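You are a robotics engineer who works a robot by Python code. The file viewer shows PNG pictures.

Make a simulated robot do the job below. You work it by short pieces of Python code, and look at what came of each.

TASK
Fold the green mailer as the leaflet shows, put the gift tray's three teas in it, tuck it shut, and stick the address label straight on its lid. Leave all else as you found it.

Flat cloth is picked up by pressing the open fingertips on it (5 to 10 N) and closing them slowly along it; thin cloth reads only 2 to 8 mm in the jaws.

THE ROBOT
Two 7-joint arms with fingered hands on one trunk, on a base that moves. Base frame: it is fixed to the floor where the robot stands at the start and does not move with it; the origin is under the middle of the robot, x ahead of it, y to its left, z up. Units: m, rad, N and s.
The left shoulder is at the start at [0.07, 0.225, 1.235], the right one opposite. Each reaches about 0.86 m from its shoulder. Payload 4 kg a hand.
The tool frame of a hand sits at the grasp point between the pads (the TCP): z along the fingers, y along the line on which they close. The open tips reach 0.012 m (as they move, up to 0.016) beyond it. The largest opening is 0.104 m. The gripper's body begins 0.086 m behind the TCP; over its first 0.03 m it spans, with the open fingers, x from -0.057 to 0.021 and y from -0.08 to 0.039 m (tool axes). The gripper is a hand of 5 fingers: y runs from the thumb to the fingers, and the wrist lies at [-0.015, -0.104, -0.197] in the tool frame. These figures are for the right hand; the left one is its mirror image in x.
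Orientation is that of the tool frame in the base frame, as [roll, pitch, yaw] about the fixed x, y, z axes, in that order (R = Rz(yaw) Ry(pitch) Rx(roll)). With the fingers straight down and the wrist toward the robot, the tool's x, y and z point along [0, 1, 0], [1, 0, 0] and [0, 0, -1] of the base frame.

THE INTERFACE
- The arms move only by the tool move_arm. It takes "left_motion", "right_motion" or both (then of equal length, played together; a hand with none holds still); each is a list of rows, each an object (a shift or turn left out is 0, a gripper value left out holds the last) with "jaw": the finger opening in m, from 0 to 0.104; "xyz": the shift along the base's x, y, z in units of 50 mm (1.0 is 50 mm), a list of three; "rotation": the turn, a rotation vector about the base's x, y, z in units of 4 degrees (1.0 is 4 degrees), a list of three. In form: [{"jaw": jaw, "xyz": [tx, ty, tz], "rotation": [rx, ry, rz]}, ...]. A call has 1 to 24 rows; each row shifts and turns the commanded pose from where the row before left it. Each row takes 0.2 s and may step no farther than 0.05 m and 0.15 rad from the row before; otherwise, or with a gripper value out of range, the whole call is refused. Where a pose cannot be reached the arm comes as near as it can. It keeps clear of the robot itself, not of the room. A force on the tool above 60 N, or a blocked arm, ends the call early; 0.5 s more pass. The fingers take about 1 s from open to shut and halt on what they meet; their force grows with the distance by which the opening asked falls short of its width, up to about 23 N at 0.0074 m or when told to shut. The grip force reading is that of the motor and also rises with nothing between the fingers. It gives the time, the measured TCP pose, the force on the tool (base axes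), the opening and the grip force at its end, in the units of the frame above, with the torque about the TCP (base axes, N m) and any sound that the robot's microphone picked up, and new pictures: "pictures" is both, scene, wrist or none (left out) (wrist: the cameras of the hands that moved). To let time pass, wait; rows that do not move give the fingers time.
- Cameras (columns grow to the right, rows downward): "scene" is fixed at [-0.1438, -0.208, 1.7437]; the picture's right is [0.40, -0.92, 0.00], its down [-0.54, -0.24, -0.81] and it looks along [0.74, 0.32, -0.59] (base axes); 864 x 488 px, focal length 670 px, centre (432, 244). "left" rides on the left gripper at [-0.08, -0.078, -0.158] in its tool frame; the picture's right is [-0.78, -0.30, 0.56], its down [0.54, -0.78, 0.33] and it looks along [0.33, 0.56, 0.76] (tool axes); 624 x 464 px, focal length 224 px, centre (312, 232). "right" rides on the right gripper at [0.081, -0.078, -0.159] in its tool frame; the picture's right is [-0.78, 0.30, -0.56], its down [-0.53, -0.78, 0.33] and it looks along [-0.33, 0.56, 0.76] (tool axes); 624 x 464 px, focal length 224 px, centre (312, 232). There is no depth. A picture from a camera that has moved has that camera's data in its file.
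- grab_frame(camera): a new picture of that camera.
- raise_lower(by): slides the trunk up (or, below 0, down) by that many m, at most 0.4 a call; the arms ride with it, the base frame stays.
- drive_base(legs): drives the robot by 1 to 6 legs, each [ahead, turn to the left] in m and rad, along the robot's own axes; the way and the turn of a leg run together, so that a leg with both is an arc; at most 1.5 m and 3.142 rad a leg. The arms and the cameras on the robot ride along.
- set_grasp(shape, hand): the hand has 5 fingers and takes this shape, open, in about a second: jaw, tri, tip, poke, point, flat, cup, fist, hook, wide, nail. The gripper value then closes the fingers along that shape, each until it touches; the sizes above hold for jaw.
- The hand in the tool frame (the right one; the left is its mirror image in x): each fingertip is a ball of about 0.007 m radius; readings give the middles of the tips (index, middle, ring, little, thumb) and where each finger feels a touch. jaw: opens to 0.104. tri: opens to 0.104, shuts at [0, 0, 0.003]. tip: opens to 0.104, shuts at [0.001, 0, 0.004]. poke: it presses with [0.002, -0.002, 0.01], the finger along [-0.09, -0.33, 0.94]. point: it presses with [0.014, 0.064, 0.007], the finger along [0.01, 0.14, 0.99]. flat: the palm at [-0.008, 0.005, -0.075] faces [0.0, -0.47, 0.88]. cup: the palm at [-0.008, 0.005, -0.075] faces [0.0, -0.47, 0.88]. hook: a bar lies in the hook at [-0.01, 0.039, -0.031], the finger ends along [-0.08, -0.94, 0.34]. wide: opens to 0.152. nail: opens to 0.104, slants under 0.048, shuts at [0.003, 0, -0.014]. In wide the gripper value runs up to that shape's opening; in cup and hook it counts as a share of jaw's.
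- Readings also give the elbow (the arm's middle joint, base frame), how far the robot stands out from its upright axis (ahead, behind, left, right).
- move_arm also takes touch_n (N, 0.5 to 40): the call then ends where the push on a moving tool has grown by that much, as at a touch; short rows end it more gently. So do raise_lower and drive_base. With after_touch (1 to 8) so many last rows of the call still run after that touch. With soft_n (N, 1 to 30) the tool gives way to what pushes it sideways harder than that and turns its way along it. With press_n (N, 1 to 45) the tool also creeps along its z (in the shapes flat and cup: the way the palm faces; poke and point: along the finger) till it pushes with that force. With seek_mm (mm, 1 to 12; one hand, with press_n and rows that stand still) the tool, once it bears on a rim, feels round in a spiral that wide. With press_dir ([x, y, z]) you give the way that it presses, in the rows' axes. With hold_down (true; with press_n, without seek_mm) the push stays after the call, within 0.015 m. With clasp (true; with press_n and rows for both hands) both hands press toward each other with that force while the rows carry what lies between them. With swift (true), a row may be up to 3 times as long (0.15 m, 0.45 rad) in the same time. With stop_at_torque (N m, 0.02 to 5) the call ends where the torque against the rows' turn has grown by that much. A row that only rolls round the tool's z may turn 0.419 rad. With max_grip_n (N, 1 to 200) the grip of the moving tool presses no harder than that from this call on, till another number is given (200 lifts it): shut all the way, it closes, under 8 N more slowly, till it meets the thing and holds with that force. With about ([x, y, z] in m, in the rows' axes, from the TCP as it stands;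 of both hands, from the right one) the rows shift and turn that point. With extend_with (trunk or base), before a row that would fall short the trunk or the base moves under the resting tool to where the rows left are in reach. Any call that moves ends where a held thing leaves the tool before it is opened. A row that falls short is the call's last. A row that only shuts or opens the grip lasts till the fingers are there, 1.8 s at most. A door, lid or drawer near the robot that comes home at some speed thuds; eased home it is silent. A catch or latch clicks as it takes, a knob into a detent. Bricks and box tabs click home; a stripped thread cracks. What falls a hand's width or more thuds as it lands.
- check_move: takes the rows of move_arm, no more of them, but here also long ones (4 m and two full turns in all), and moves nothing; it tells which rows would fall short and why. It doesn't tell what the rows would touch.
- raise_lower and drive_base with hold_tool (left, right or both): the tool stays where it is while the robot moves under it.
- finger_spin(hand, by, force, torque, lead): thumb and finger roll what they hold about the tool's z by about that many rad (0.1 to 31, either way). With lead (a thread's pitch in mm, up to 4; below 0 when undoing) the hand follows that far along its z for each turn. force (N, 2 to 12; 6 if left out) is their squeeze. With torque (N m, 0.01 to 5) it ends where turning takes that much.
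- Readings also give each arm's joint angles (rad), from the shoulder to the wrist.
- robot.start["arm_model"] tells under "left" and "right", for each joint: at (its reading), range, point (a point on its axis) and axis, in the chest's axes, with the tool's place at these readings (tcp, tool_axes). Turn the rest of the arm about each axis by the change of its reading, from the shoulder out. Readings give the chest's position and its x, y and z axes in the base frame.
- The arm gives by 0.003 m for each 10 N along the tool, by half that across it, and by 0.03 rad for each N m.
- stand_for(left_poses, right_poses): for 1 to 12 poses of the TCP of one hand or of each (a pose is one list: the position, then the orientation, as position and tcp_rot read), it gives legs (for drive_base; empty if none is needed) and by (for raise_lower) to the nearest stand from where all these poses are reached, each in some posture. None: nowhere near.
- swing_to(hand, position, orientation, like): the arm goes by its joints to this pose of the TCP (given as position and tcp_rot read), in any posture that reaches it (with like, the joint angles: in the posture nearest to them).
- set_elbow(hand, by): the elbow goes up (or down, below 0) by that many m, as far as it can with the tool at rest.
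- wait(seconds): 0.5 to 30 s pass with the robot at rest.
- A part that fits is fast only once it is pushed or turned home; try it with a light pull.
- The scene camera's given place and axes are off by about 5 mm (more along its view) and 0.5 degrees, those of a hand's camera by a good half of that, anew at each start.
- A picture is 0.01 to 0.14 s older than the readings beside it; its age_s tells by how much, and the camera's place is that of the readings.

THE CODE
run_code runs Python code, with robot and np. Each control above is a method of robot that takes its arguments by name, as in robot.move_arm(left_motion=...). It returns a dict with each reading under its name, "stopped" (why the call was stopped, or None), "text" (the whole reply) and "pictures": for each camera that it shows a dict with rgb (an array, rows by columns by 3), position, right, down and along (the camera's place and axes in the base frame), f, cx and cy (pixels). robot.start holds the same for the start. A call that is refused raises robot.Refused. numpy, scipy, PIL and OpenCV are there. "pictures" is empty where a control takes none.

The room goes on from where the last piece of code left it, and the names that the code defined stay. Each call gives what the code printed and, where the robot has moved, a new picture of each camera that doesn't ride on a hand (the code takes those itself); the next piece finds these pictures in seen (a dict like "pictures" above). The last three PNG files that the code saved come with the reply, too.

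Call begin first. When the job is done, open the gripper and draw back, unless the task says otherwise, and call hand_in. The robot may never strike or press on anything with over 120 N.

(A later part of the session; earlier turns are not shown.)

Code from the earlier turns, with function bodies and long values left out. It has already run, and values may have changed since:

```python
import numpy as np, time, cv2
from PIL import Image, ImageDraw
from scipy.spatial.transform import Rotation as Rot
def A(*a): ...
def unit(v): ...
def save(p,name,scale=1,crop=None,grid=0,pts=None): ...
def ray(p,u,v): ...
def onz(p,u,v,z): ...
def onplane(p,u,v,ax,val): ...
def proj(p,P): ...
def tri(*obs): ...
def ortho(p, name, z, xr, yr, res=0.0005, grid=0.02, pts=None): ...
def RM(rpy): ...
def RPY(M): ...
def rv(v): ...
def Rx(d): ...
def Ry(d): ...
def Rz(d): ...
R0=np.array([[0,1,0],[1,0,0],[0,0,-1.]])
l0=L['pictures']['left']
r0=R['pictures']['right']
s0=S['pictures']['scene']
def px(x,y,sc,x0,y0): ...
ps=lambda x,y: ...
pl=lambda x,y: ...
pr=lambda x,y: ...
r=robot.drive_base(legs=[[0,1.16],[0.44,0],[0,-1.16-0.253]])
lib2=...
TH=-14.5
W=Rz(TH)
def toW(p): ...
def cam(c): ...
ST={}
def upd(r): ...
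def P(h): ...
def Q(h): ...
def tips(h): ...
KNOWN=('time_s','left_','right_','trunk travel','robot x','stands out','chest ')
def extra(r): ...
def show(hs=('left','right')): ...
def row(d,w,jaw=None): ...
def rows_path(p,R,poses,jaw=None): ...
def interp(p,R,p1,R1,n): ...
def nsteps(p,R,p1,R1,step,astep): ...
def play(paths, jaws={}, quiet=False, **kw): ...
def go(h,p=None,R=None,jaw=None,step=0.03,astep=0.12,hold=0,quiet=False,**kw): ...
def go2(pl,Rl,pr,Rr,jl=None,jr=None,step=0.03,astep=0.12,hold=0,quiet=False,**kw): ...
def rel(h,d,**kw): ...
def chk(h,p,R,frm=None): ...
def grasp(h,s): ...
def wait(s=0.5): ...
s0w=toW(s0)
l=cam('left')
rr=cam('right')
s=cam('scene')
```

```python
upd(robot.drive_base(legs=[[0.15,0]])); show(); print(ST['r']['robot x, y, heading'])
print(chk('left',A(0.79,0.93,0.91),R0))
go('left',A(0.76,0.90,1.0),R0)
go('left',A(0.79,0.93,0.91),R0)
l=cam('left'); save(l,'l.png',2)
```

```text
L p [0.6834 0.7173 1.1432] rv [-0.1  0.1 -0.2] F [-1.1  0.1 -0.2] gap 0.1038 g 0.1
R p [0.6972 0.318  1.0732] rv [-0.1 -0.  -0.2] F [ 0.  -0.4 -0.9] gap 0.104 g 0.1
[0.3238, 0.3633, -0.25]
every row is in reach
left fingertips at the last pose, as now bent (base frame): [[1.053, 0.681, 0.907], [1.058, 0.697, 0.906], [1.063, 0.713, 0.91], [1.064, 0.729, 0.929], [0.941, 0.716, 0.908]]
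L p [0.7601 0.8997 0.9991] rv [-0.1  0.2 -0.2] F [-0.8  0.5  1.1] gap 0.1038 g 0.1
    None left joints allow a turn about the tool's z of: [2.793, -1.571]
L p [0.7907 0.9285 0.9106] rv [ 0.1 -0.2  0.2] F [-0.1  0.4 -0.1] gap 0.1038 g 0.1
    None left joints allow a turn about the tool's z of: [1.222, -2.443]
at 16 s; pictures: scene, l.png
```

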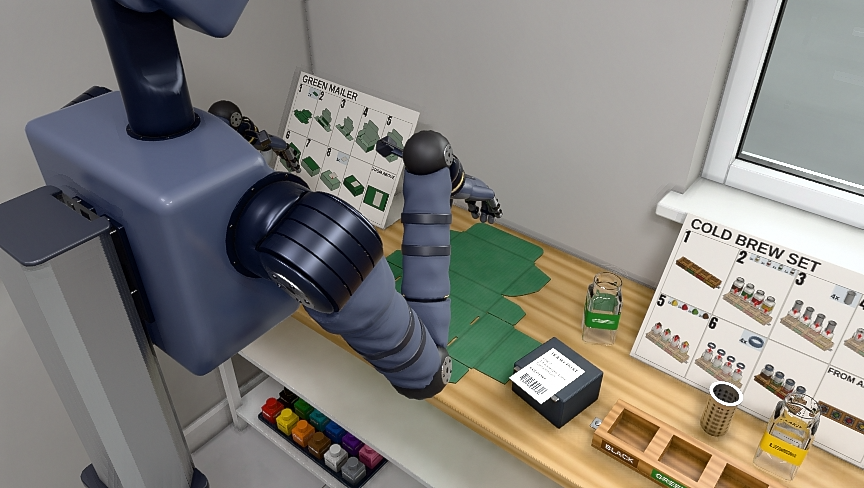

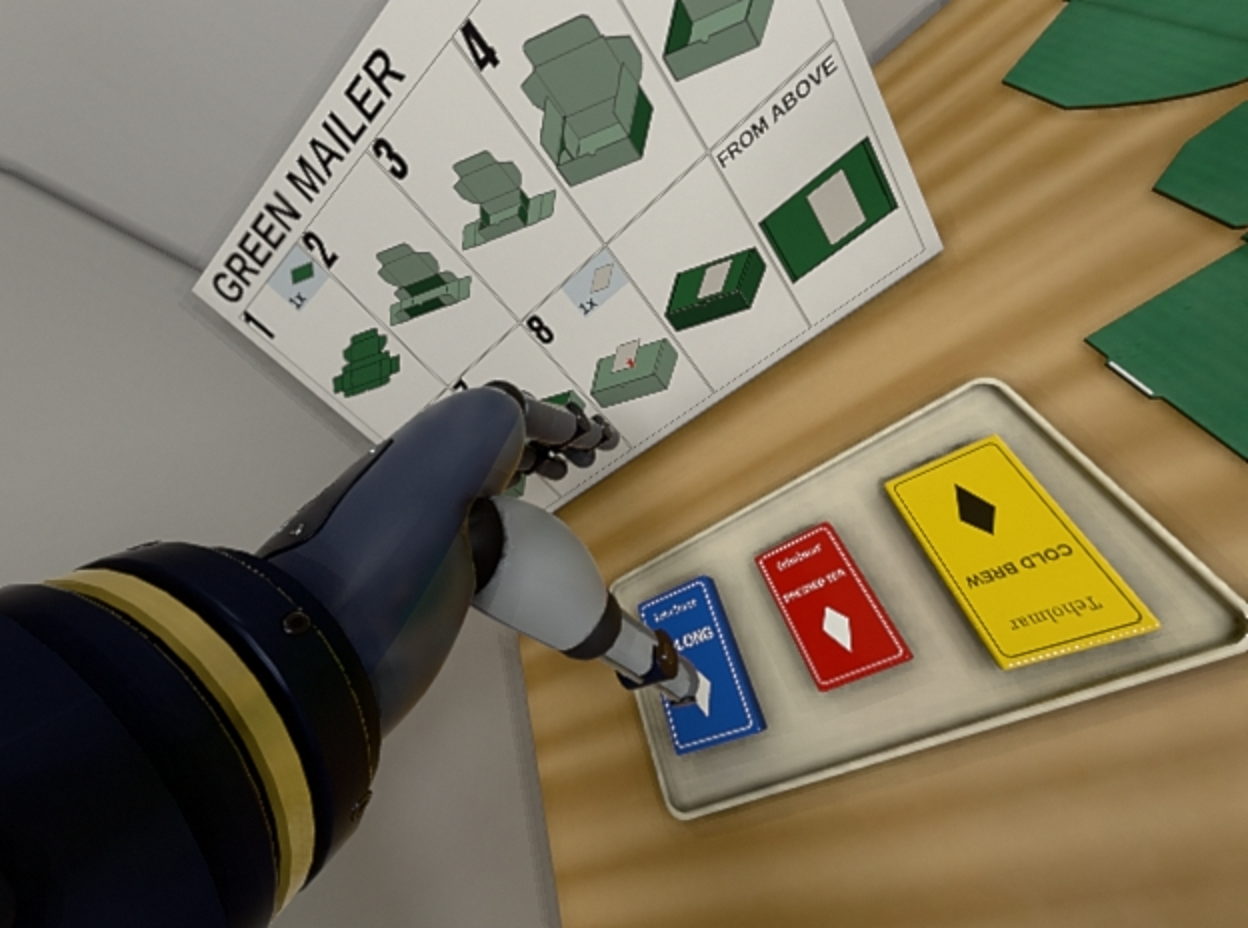

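```python
lA=l
c_tl=tri((s0w,302,71.5),(l,96,146)); c_br=tri((s0w,384,228),(l,471,124)); print(c_tl,c_br)
go('left',A(0.84,0.95,0.95),Ry(-20)@R0)
l=cam('left'); save(l,'l.png',2); lB=l
def rect(p,o,ex,ey,w,h,res,name):
    a=np.arange(0,w,res); b=np.arange(0,h,res); B,Aa=np.meshgrid(b,a,indexing='ij')
    Qq=o+Aa[...,None]*ex+B[...,None]*ey-np.array(p['position'])
    zz=Qq@p['along']; u=p['cx']+p['f']*(Qq@p['right'])/zz-.5; v=p['cy']+p['f']*(Qq@p['down'])/zz-.5
    out=cv2.remap(np.asarray(p['rgb']).astype(np.uint8),u.astype(np.float32),v.astype(np.float32),cv2.INTER_CUBIC)
    Image.fromarray(out).save(name)
tl=c_tl[0]; br=c_br[0]; ey=unit(A(br[0]-tl[0],0,br[2]-tl[2]))
rect(l,tl,A(0,-1,0),ey,0.4,0.28,0.0003,'o1.png')
```

```text
(array([1.0697, 1.1252, 1.0392]), [array([-0.4, -0.3]), array([ 0.9, -0.4])]) (array([0.9243, 0.7115, 0.7772]), [array([ 0.2, -0.2]), array([0.2, 0.4])])
L p [0.8395 0.951  0.9498] rv [  0.1 -19.9  -0.2] F [0.4 0.4 0.6] gap 0.1038 g 0.0
    None left joints allow a turn about the tool's z of: [1.222, -2.793]
at 17 s; pictures: scene, l.png, o1.png
```

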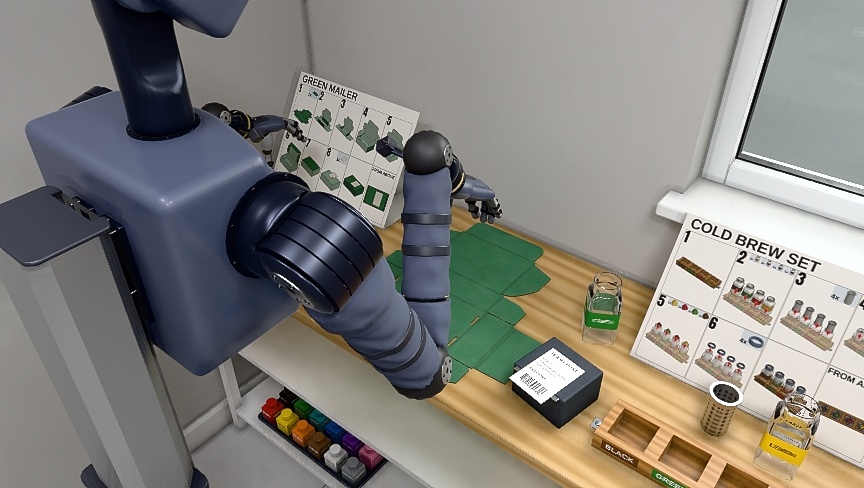

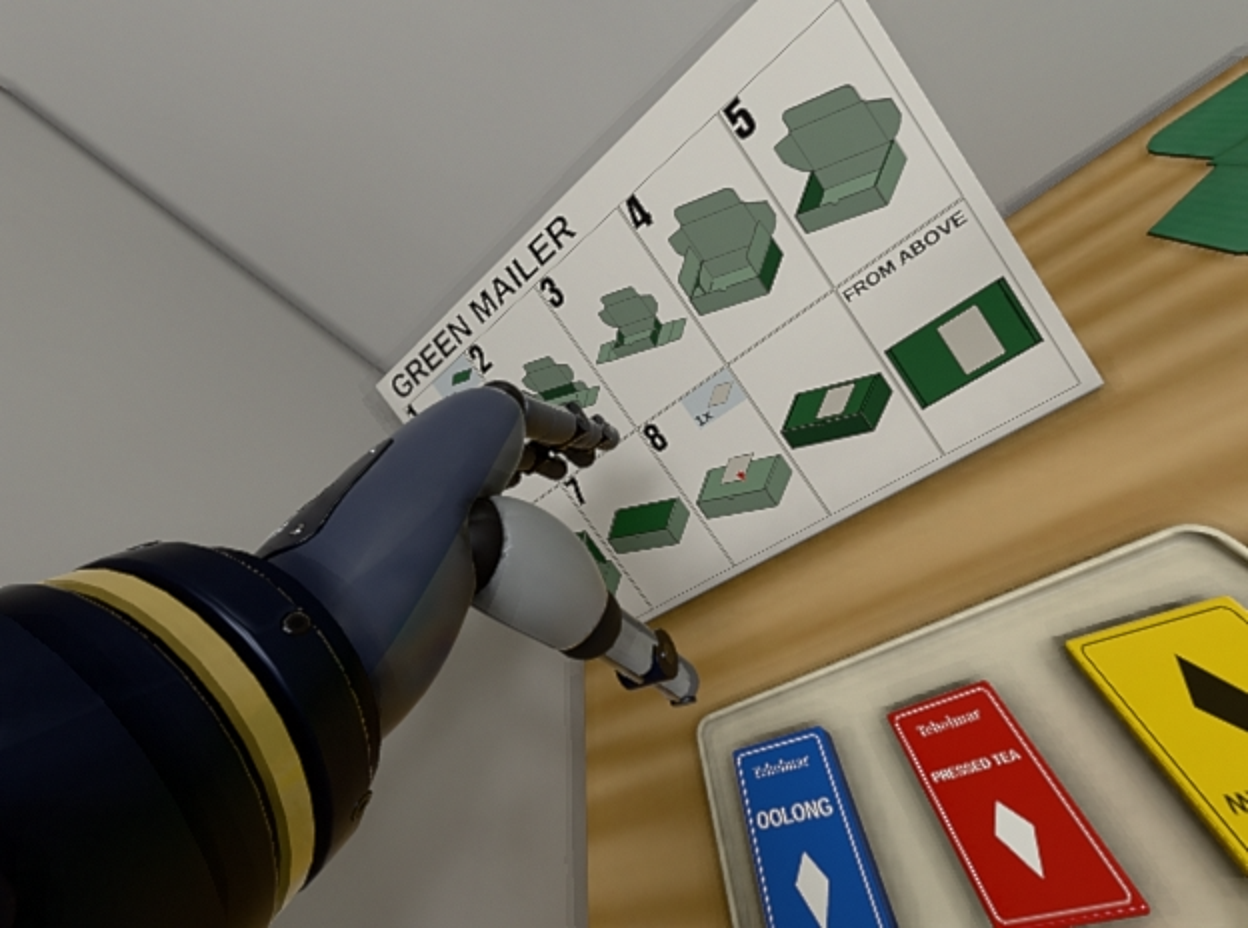

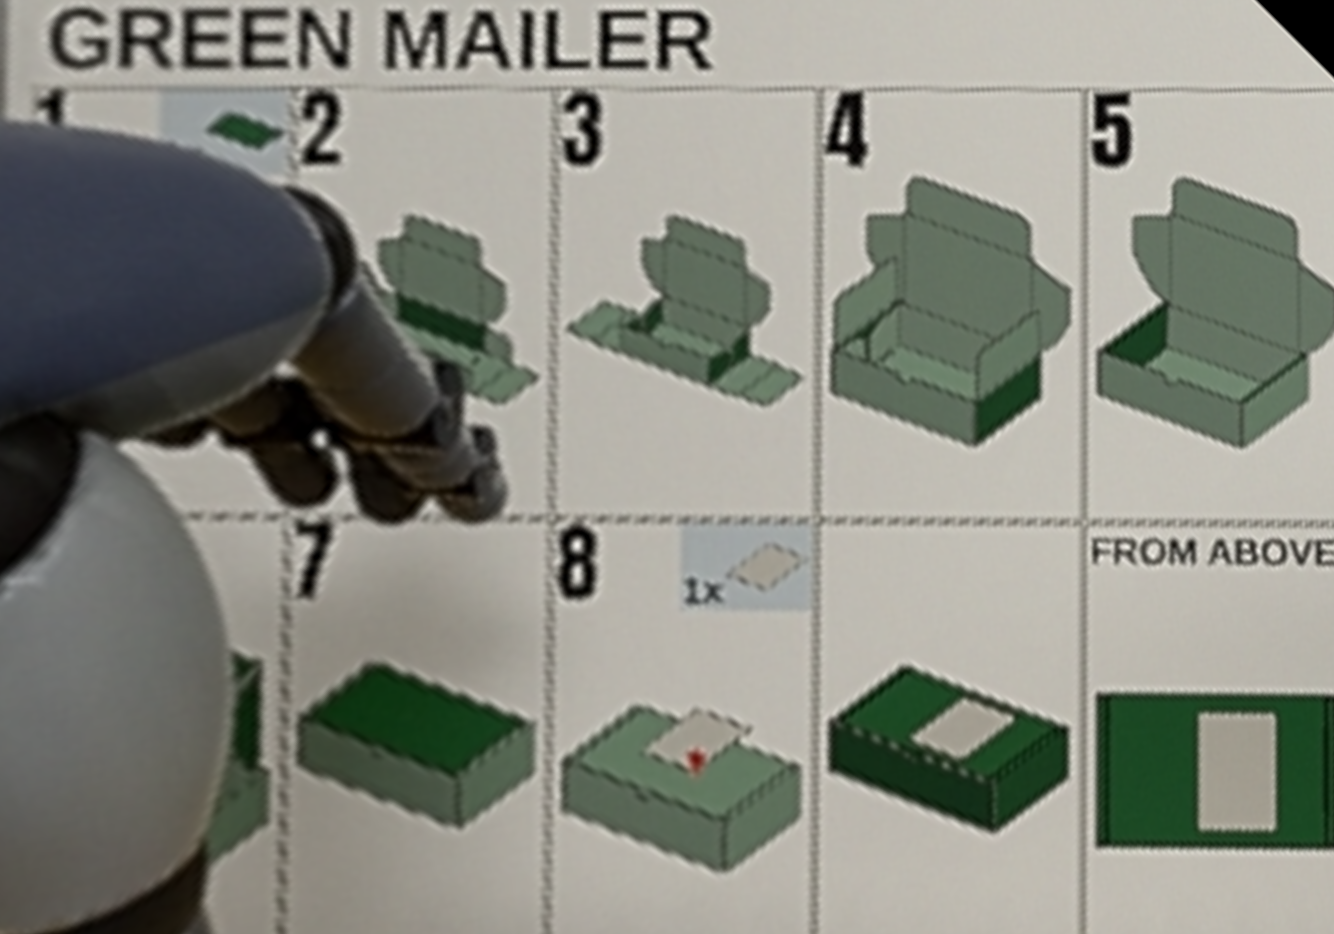

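```python
rect(lB,tl+A(0,-0.3,0)+ey*0.15,A(0,-1,0),ey,0.13,0.14,0.00015,'o2.png')
go('left',A(0.84,0.98,0.89),Rz(35)@Ry(-20)@R0)
l=cam('left'); lC=l
rect(l,tl,A(0,-1,0),ey,0.26,0.28,0.00025,'o1.png')
print(ST['left']['el'])
```

```text
L p [0.8403 0.9793 0.8899] rv [  6.2 -19.5  35. ] F [-0.5 -0.1 -0.4] gap 0.1038 g 0.1
    None left joints allow a turn about the tool's z of: [1.745, -1.745]
[0.4106 0.7746 1.0292]
at 19 s; pictures: scene, o2.png, o1.png
```

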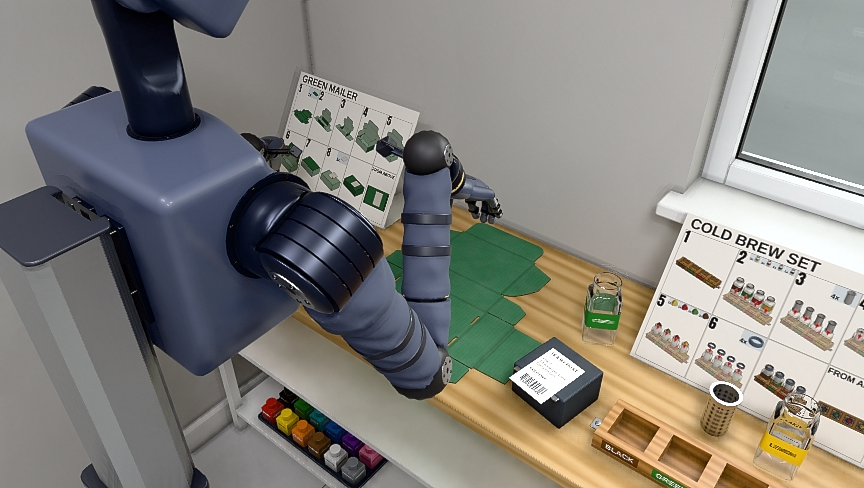

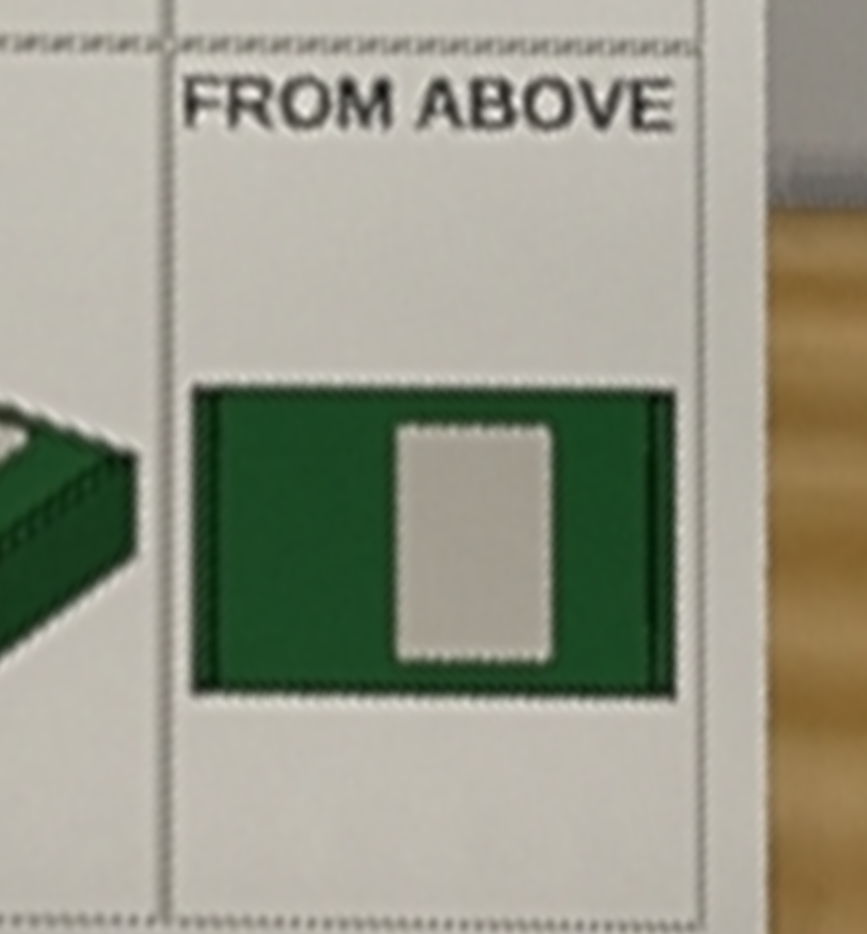

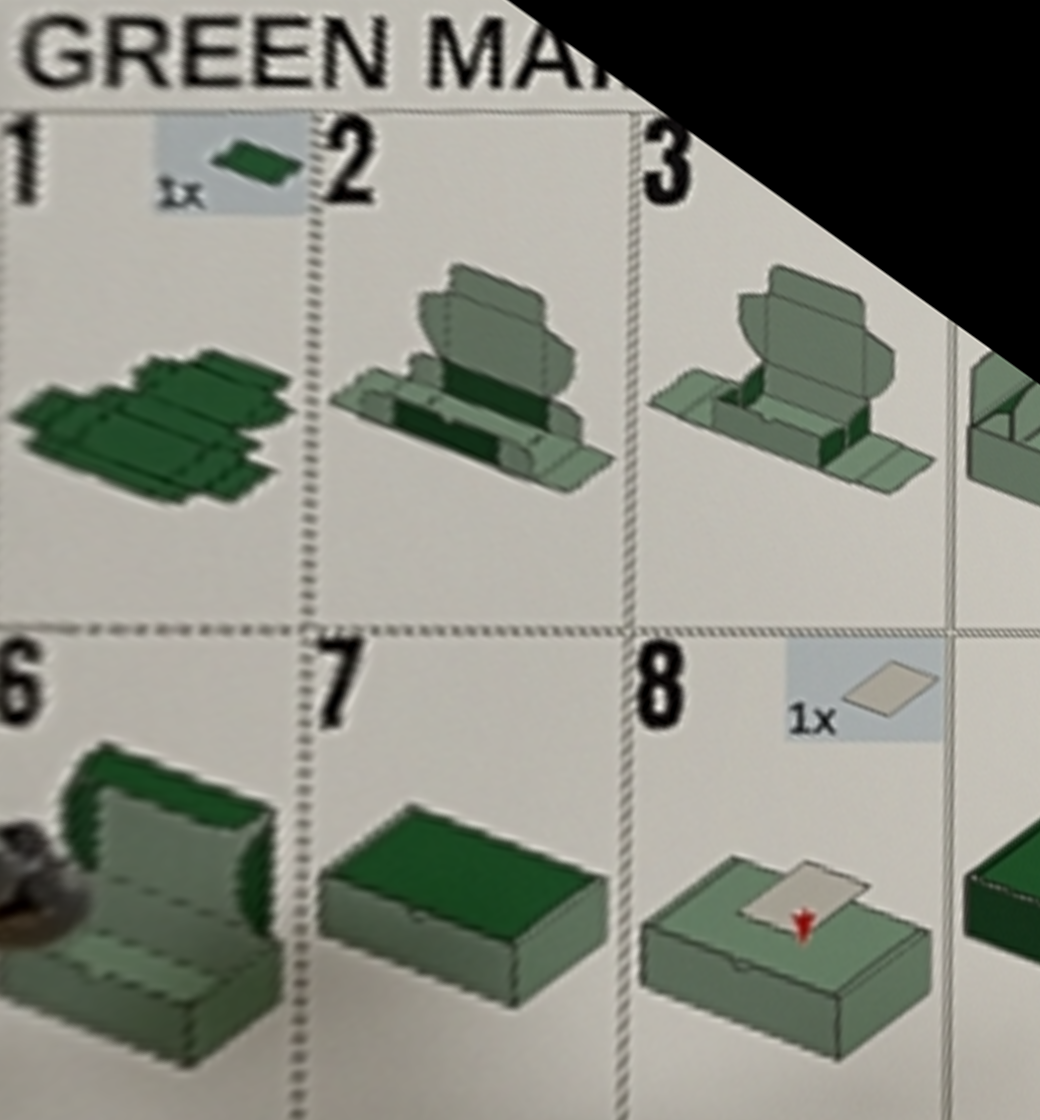

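```python
go('left',A(0.78,0.90,0.97),R0)
go2(A(0.70,0.70,0.88),R0,A(0.70,0.25,0.93),R0)
l=cam('left'); rr=cam('right'); s=cam('scene'); l1,r1=l,rr
save(l,'l.png',2); save(rr,'r.png',2)
ortho(l,'o1.png',0.78,(0.55,1.13),(0.12,0.78),res=0.0005,grid=0.02)
```

```text
L p [0.7797 0.9    0.9713] rv [ 0.1  0.3 -0.5] F [-0.1  0.6  0.2] gap 0.1038 g 0.1
    None left joints allow a turn about the tool's z of: [1.745, -2.967]
L p [0.7002 0.7002 0.879 ] rv [-0.2 -0.2  0.2] F [ 1.2 -0.4 -0.4] gap 0.1038 g 0.2
R p [0.6994 0.2496 0.932 ] rv [-0.1 -0.  -0.2] F [-0.2  0.3 -0.2] gap 0.104 g 0.0
    None left joints allow a turn about the tool's z of: [3.665, -1.047] | right joints allow a turn about the tool's z of: [1.222, -4.014]
at 23 s; pictures: scene, l.png, r.png, o1.png
```

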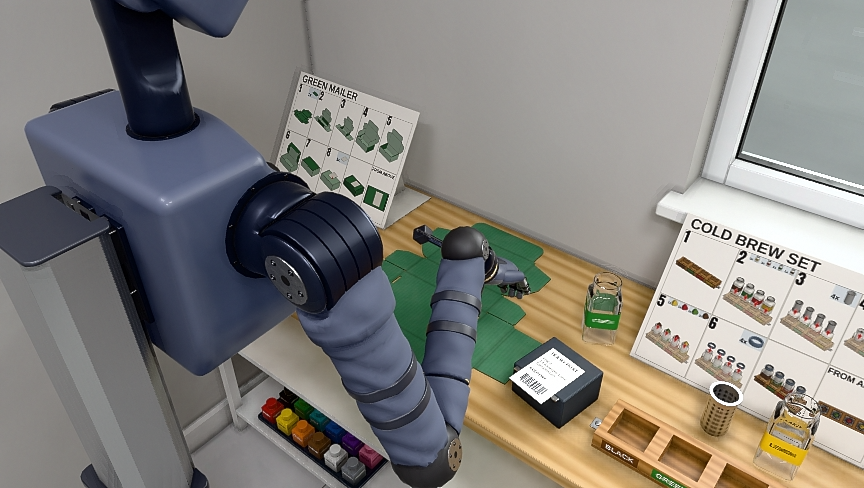

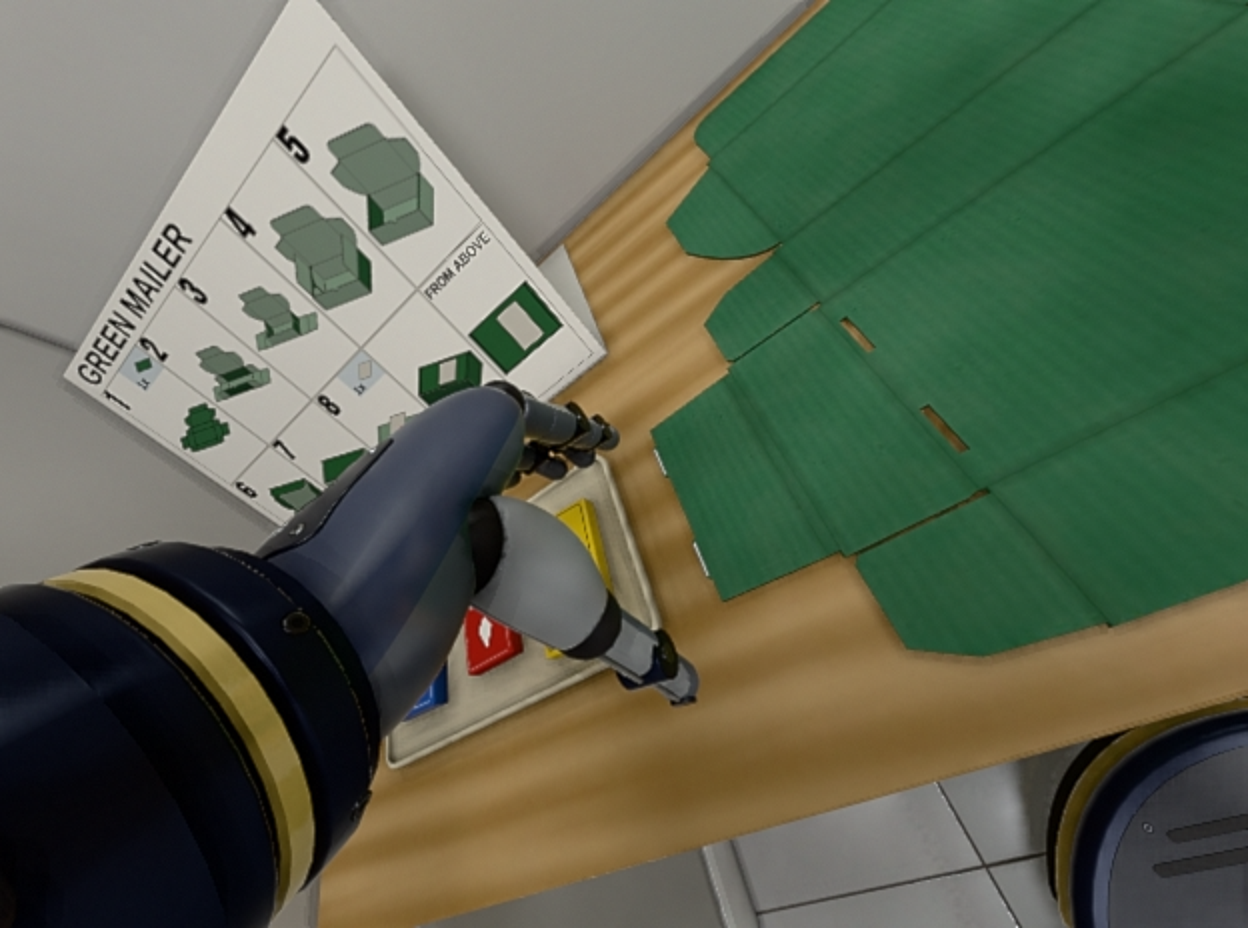

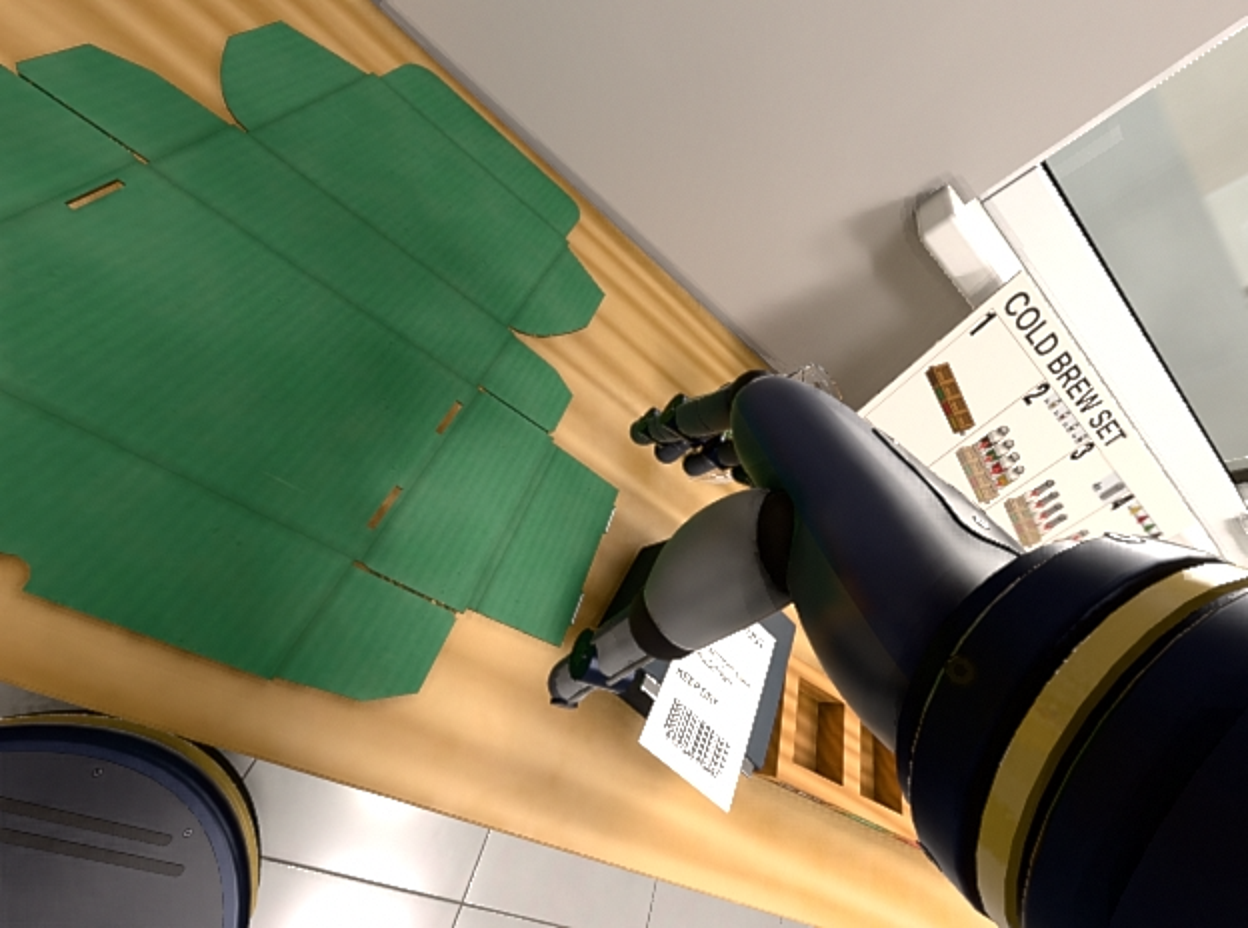

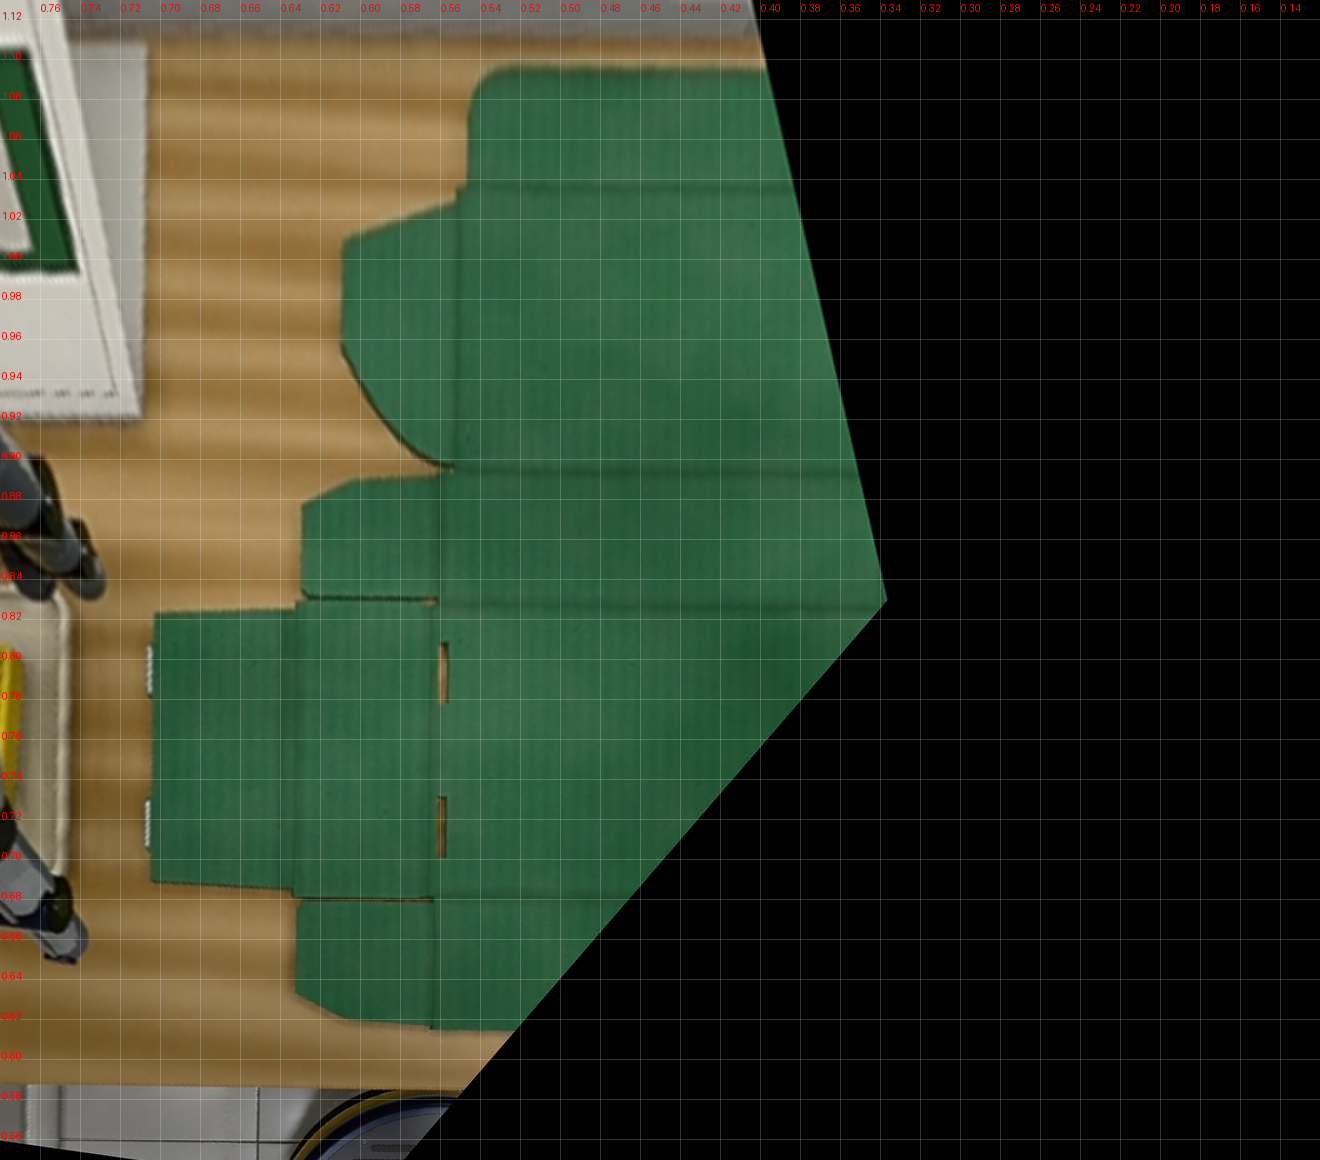

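```python
Rl=Rz(-70)@Ry(-35)@R0
print(chk('left',A(0.70,0.50,0.92),Rl))
go2(A(0.70,0.52,0.92),Rl,A(0.76,0.33,0.92),R0)
ims=[]
def fing(h): return ST[h]['tips']
SH={}
for sh in ['jaw','nail','poke','point','flat','hook']:
    grasp('right',sh); l=cam('left'); SH[sh]=l
    print(sh,ST['right']['gap'],fing('right').tolist())
    ims.append(np.asarray(l['rgb']))
Image.fromarray(np.vstack([np.hstack(ims[:3]),np.hstack(ims[3:])])).save('o1.png')
```

```text
every row is in reach
left fingertips at the last pose, as now bent (base frame): [[0.802, 0.26, 0.951], [0.819, 0.26, 0.951], [0.836, 0.263, 0.955], [0.849, 0.278, 0.968], [0.799, 0.356, 0.885]]
L p [0.6985 0.5225 0.9191] rv [-21.7 -30.6 -67.5] F [ 0.1  0.5 -1. ] gap 0.1038 g 0.1
R p [0.7617 0.3307 0.9179] rv [-0.   0.1  0.3] F [0.  0.2 0. ] gap 0.104 g 0.2
    None left joints allow a turn about the tool's z of: [2.618, -1.571] | right joints allow a turn about the tool's z of: [0.873, -3.665]
jaw 0.104 [[0.0055, 0.0586, 0.0035], [-0.0106, 0.0584, 0.0042], [-0.0284, 0.0589, 0.0008], [-0.0429, 0.057, -0.0189], [-0.0001, -0.0585, 0.0019]]
nail 0.1034 [[-0.0004, 0.0583, 0.0031], [-0.0086, -0.0029, -0.0466], [-0.0253, -0.0069, -0.0535], [-0.0365, -0.0091, -0.0572], [-0.0001, -0.0585, 0.0019]]
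poke 0.0 [[0.0008, 0.0066, 0.0052], [-0.009, -0.0034, -0.0416], [-0.0248, -0.0074, -0.0494], [-0.0374, -0.0094, -0.0558], [0.0104, -0.0004, -0.0378]]
point 0.0 [[0.0142, 0.0642, -0.0005], [-0.0097, -0.0085, -0.0547], [-0.0263, -0.0103, -0.0563], [-0.0373, -0.0112, -0.0613], [0.0177, 0.033, -0.0266]]
flat 0.0961 [[0.0119, 0.0943, -0.0219], [-0.0107, 0.0987, -0.0118], [-0.0321, 0.0885, -0.0163], [-0.0556, 0.0687, -0.029], [0.0423, 0.0564, -0.0466]]
hook 0.04 [[0.0082, 0.0352, -0.0144], [-0.0105, 0.0399, -0.0083], [-0.029, 0.0329, -0.0146], [-0.0481, 0.0257, -0.0276], [0.0482, 0.0511, -0.0437]]
at 33 s; pictures: scene, o1.png
```

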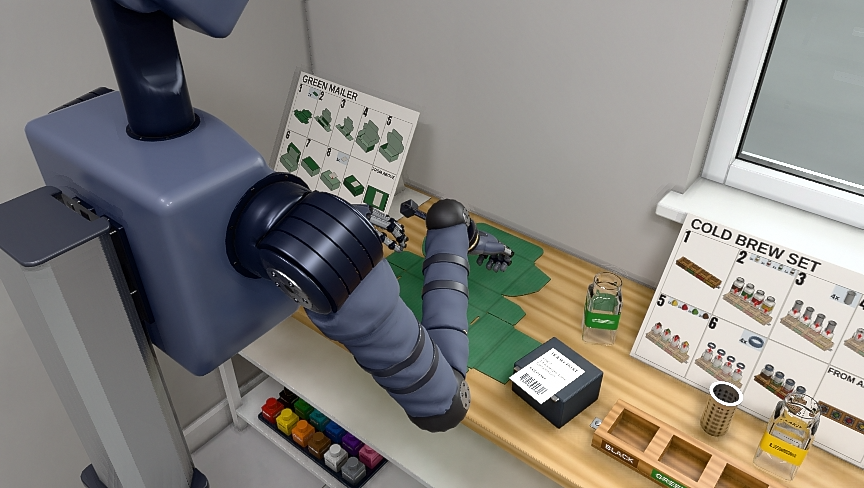

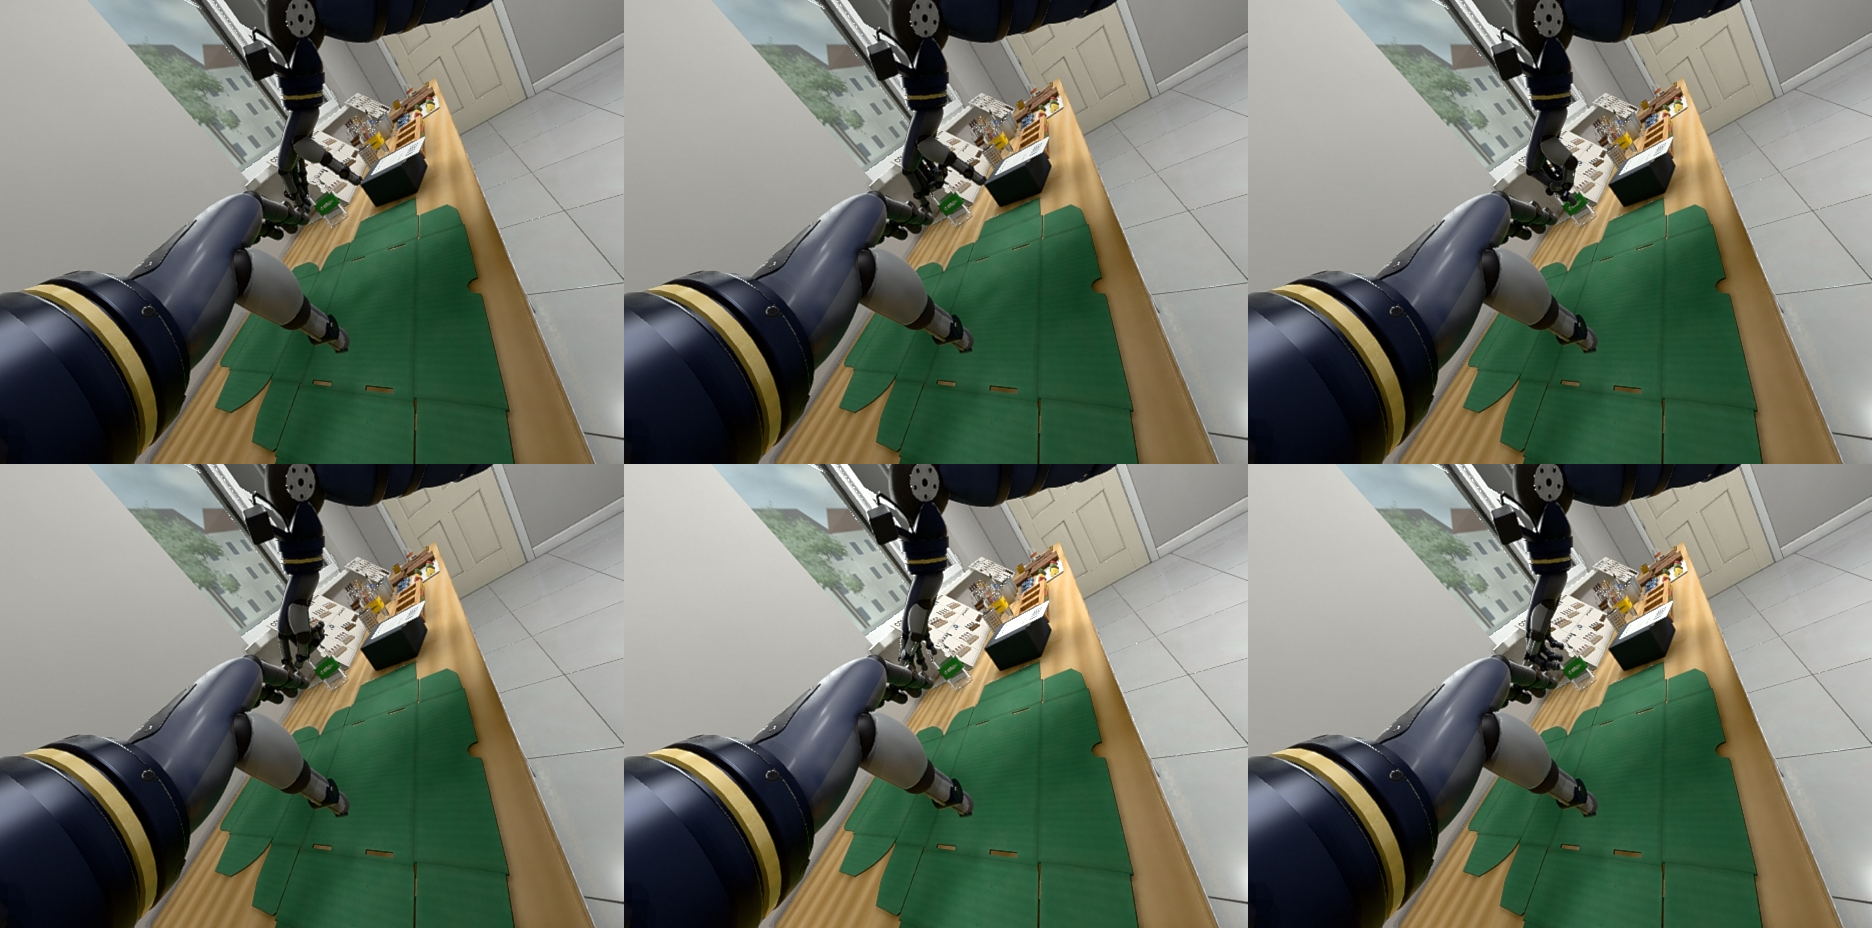

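```python
show()
grasp('left','fist')
grasp('right','nail')
go2(A(0.70,0.45,0.92),Rz(-80)@Ry(-30)@R0,A(0.76,0.36,1.05),R0,jr=0.035)
wait(0.5); show()
print(ST['right']['tips'])
l=cam('left'); rr=cam('right')
u,v=proj(l,P('right')); print(u,v)
save(l,'l.png',2); save(rr,'r.png',6,(250,180,420,340))
```

```text
L p [0.6987 0.5226 0.9191] rv [-21.7 -30.6 -67.5] F [-0.3 -0.3  0. ] gap 0.1038 g 0.0
R p [0.7616 0.3307 0.9178] rv [0.1 0.  0.2] F [-0.7  0.8  0.9] gap 0.04 g 0.0
L p [0.7004 0.4482 0.9204] rv [-20.8 -24.7 -78.3] F [ 0.1 -0.3 -0.2] gap 0.0963 g 0.1
R p [0.7592 0.3589 1.0497] rv [-0.1 -0.   0.2] F [-0.4  0.4  0.1] gap 0.034 g 0.1
    None left joints allow a turn about the tool's z of: [2.618, -1.571] | right joints allow a turn about the tool's z of: [0.524, -3.84]
L p [0.7002 0.4483 0.9202] rv [-20.9 -24.7 -78.3] F [-0.7 -0.4 -0.2] gap 0.0963 g 0.1
R p [0.7594 0.3591 1.0494] rv [0.1 0.1 0.2] F [ 0.6 -0.   0.5] gap 0.0355 g 0.0
[[ 0.0018  0.0245 -0.0148]
 [-0.0083 -0.004  -0.0474]
 [-0.0249 -0.0065 -0.0545]
 [-0.0352 -0.0097 -0.0618]
 [ 0.0009 -0.0248 -0.0159]]
210.47517752079858 159.0846912912222
at 38 s; pictures: scene, l.png, r.png
```

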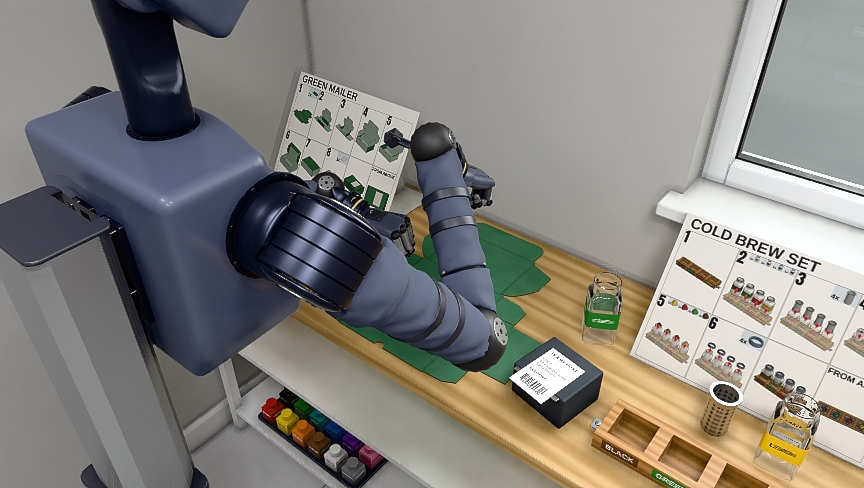

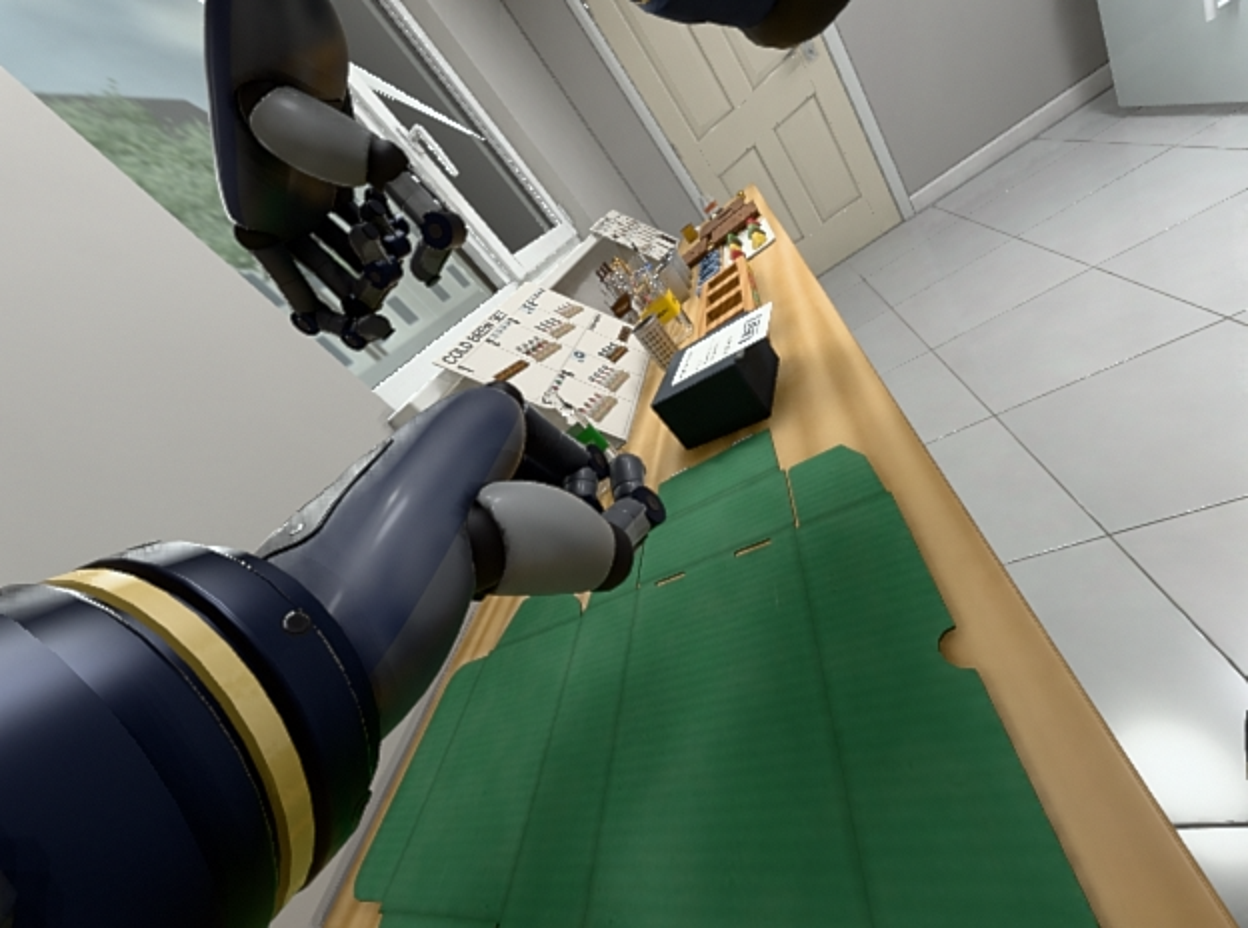

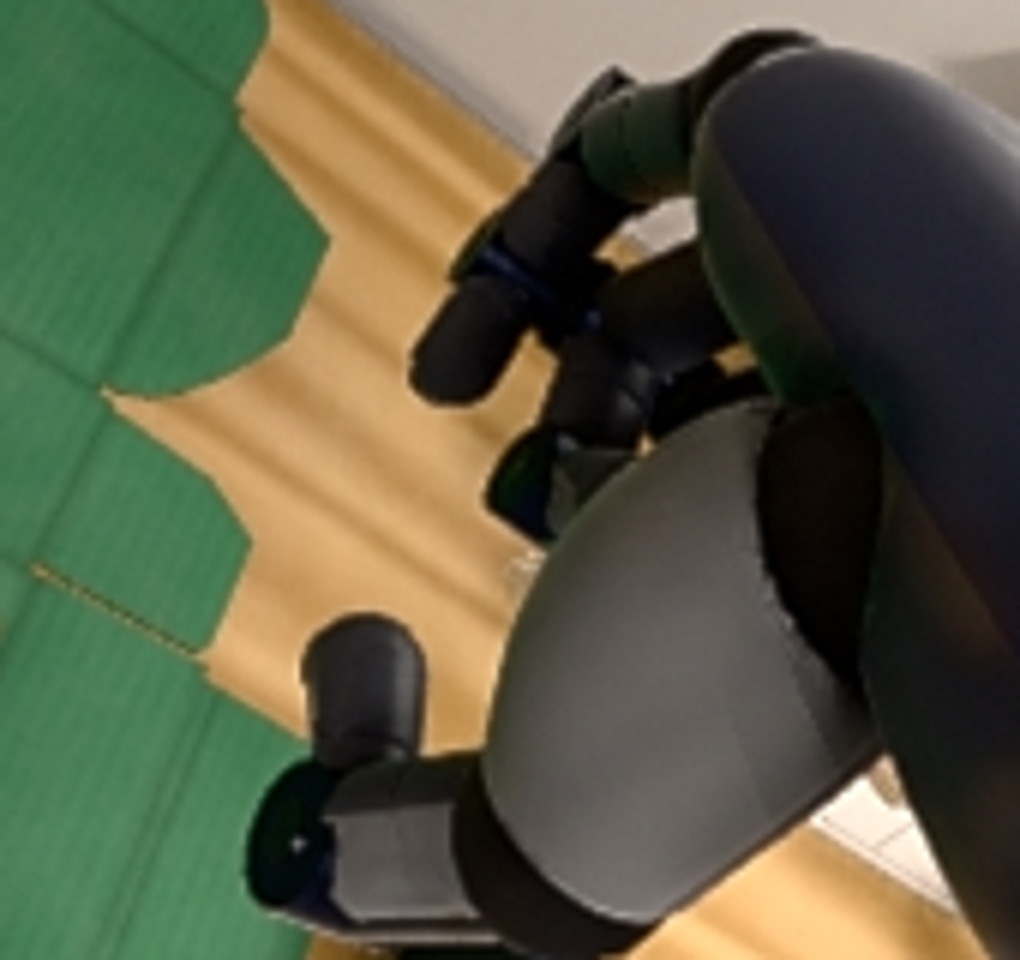

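```python
lib3=r'''
def view(p,T,name=None,span=0.25,size=800,gamma=0.75,pts=None,up=(0,0,1),segs=None,aspect=1.0):
    T=np.array(T,float); o=np.array(p['position']); a=unit(T-o); dist=np.linalg.norm(T-o)
    r_=np.cross(a,np.array(up,float)); r_=unit(r_); d_=np.cross(a,r_)
    Wd=int(size*aspect); f=size*dist/span
    uu,vv=np.meshgrid(np.arange(Wd)+.5-Wd/2,np.arange(size)+.5-size/2)
    D=a+uu[...,None]/f*r_+vv[...,None]/f*d_
    zz=D@p['along']; zz=np.where(zz>1e-3,zz,1e-9)
    u=p['cx']+p['f']*(D@p['right'])/zz-.5; v=p['cy']+p['f']*(D@p['down'])/zz-.5
    out=cv2.remap(np.asarray(p['rgb']).astype(np.uint8),np.clip(u,-9,9999).astype(np.float32),np.clip(v,-9,9999).astype(np.float32),cv2.INTER_CUBIC)
    out=(255*(out/255.)**gamma).astype(np.uint8)
    q=dict(rgb=out,position=o,along=a,right=r_,down=d_,f=f,cx=Wd/2,cy=size/2)
    im=Image.fromarray(out); d=ImageDraw.Draw(im)
    if pts is not None:
        for X in pts:
            x,y=proj(q,X); d.ellipse([x-3,y-3,x+3,y+3],outline=(255,0,255))
    if segs is not None:
        for X,Y in segs:
            if (np.array(X)-o)@a>0.01 and (np.array(Y)-o)@a>0.01: d.line([tuple(proj(q,X)),tuple(proj(q,Y))],fill=(255,255,0))
    q['im']=im
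    if name: im.save(name)
    return q
def tile(qs,name,cols=3):
    ims=[q['im'] if isinstance(q,dict) else q for q in qs]
    w=max(i.width for i in ims); h=max(i.height for i in ims); rows=(len(ims)+cols-1)//cols
    T=Image.new('RGB',(w*min(cols,len(ims)),h*rows))
    for k,i in enumerate(ims): T.paste(i,((k%cols)*w,(k//cols)*h))
    T.save(name)
'''
open('lib3.py','w').write(lib3); exec(lib3)
vs=[]
def snap():
    l=cam('left'); vs.append(view(l,P('right')+A(-0.0,0,0.04),span=0.19,size=520,gamma=0.55,pts=list(tips('right'))+[P('right')]))
snap()
go('right',jaw=0.0,hold=3,quiet=True); snap(); print(ST['right']['tips'])
go('right',jaw=0.07,hold=3,quiet=True); snap(); print(ST['right']['tips'])
for sh in ['poke','point','tip']:
    grasp('right',sh)
    if sh=='tip': go('right',jaw=0.01,hold=3,quiet=True)
    snap(); print(sh,ST['right']['tips'])
tile(vs,'o1.png')
```

```text
[[ 0.0039  0.003  -0.014 ]
 [-0.0078 -0.004  -0.0531]
 [-0.0243 -0.0072 -0.061 ]
 [-0.0355 -0.0079 -0.0659]
 [ 0.0024 -0.0073 -0.0156]]
[[ 0.0008  0.0423  0.0026]
 [-0.0101 -0.0033 -0.0468]
 [-0.0256 -0.0071 -0.0557]
 [-0.0361 -0.0087 -0.0621]
 [-0.0005 -0.0424  0.0015]]
poke [[ 0.0024  0.0067  0.0046]
 [-0.0093 -0.0032 -0.0422]
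 [-0.0251 -0.007  -0.0514]
 [-0.0378 -0.0082 -0.0548]
 [ 0.0107  0.0026 -0.038 ]]
point [[ 0.0126  0.0599  0.0018]
 [-0.0097 -0.008  -0.0522]
 [-0.0247 -0.0102 -0.0588]
 [-0.0382 -0.0096 -0.061 ]
 [ 0.018   0.0336 -0.0272]]
tip [[ 0.0015  0.0121  0.0032]
 [-0.0091 -0.0041 -0.0472]
 [-0.0247 -0.0076 -0.0561]
 [-0.0366 -0.008  -0.0613]
 [ 0.     -0.0127  0.0027]]
at 49 s; pictures: scene, o1.png
```

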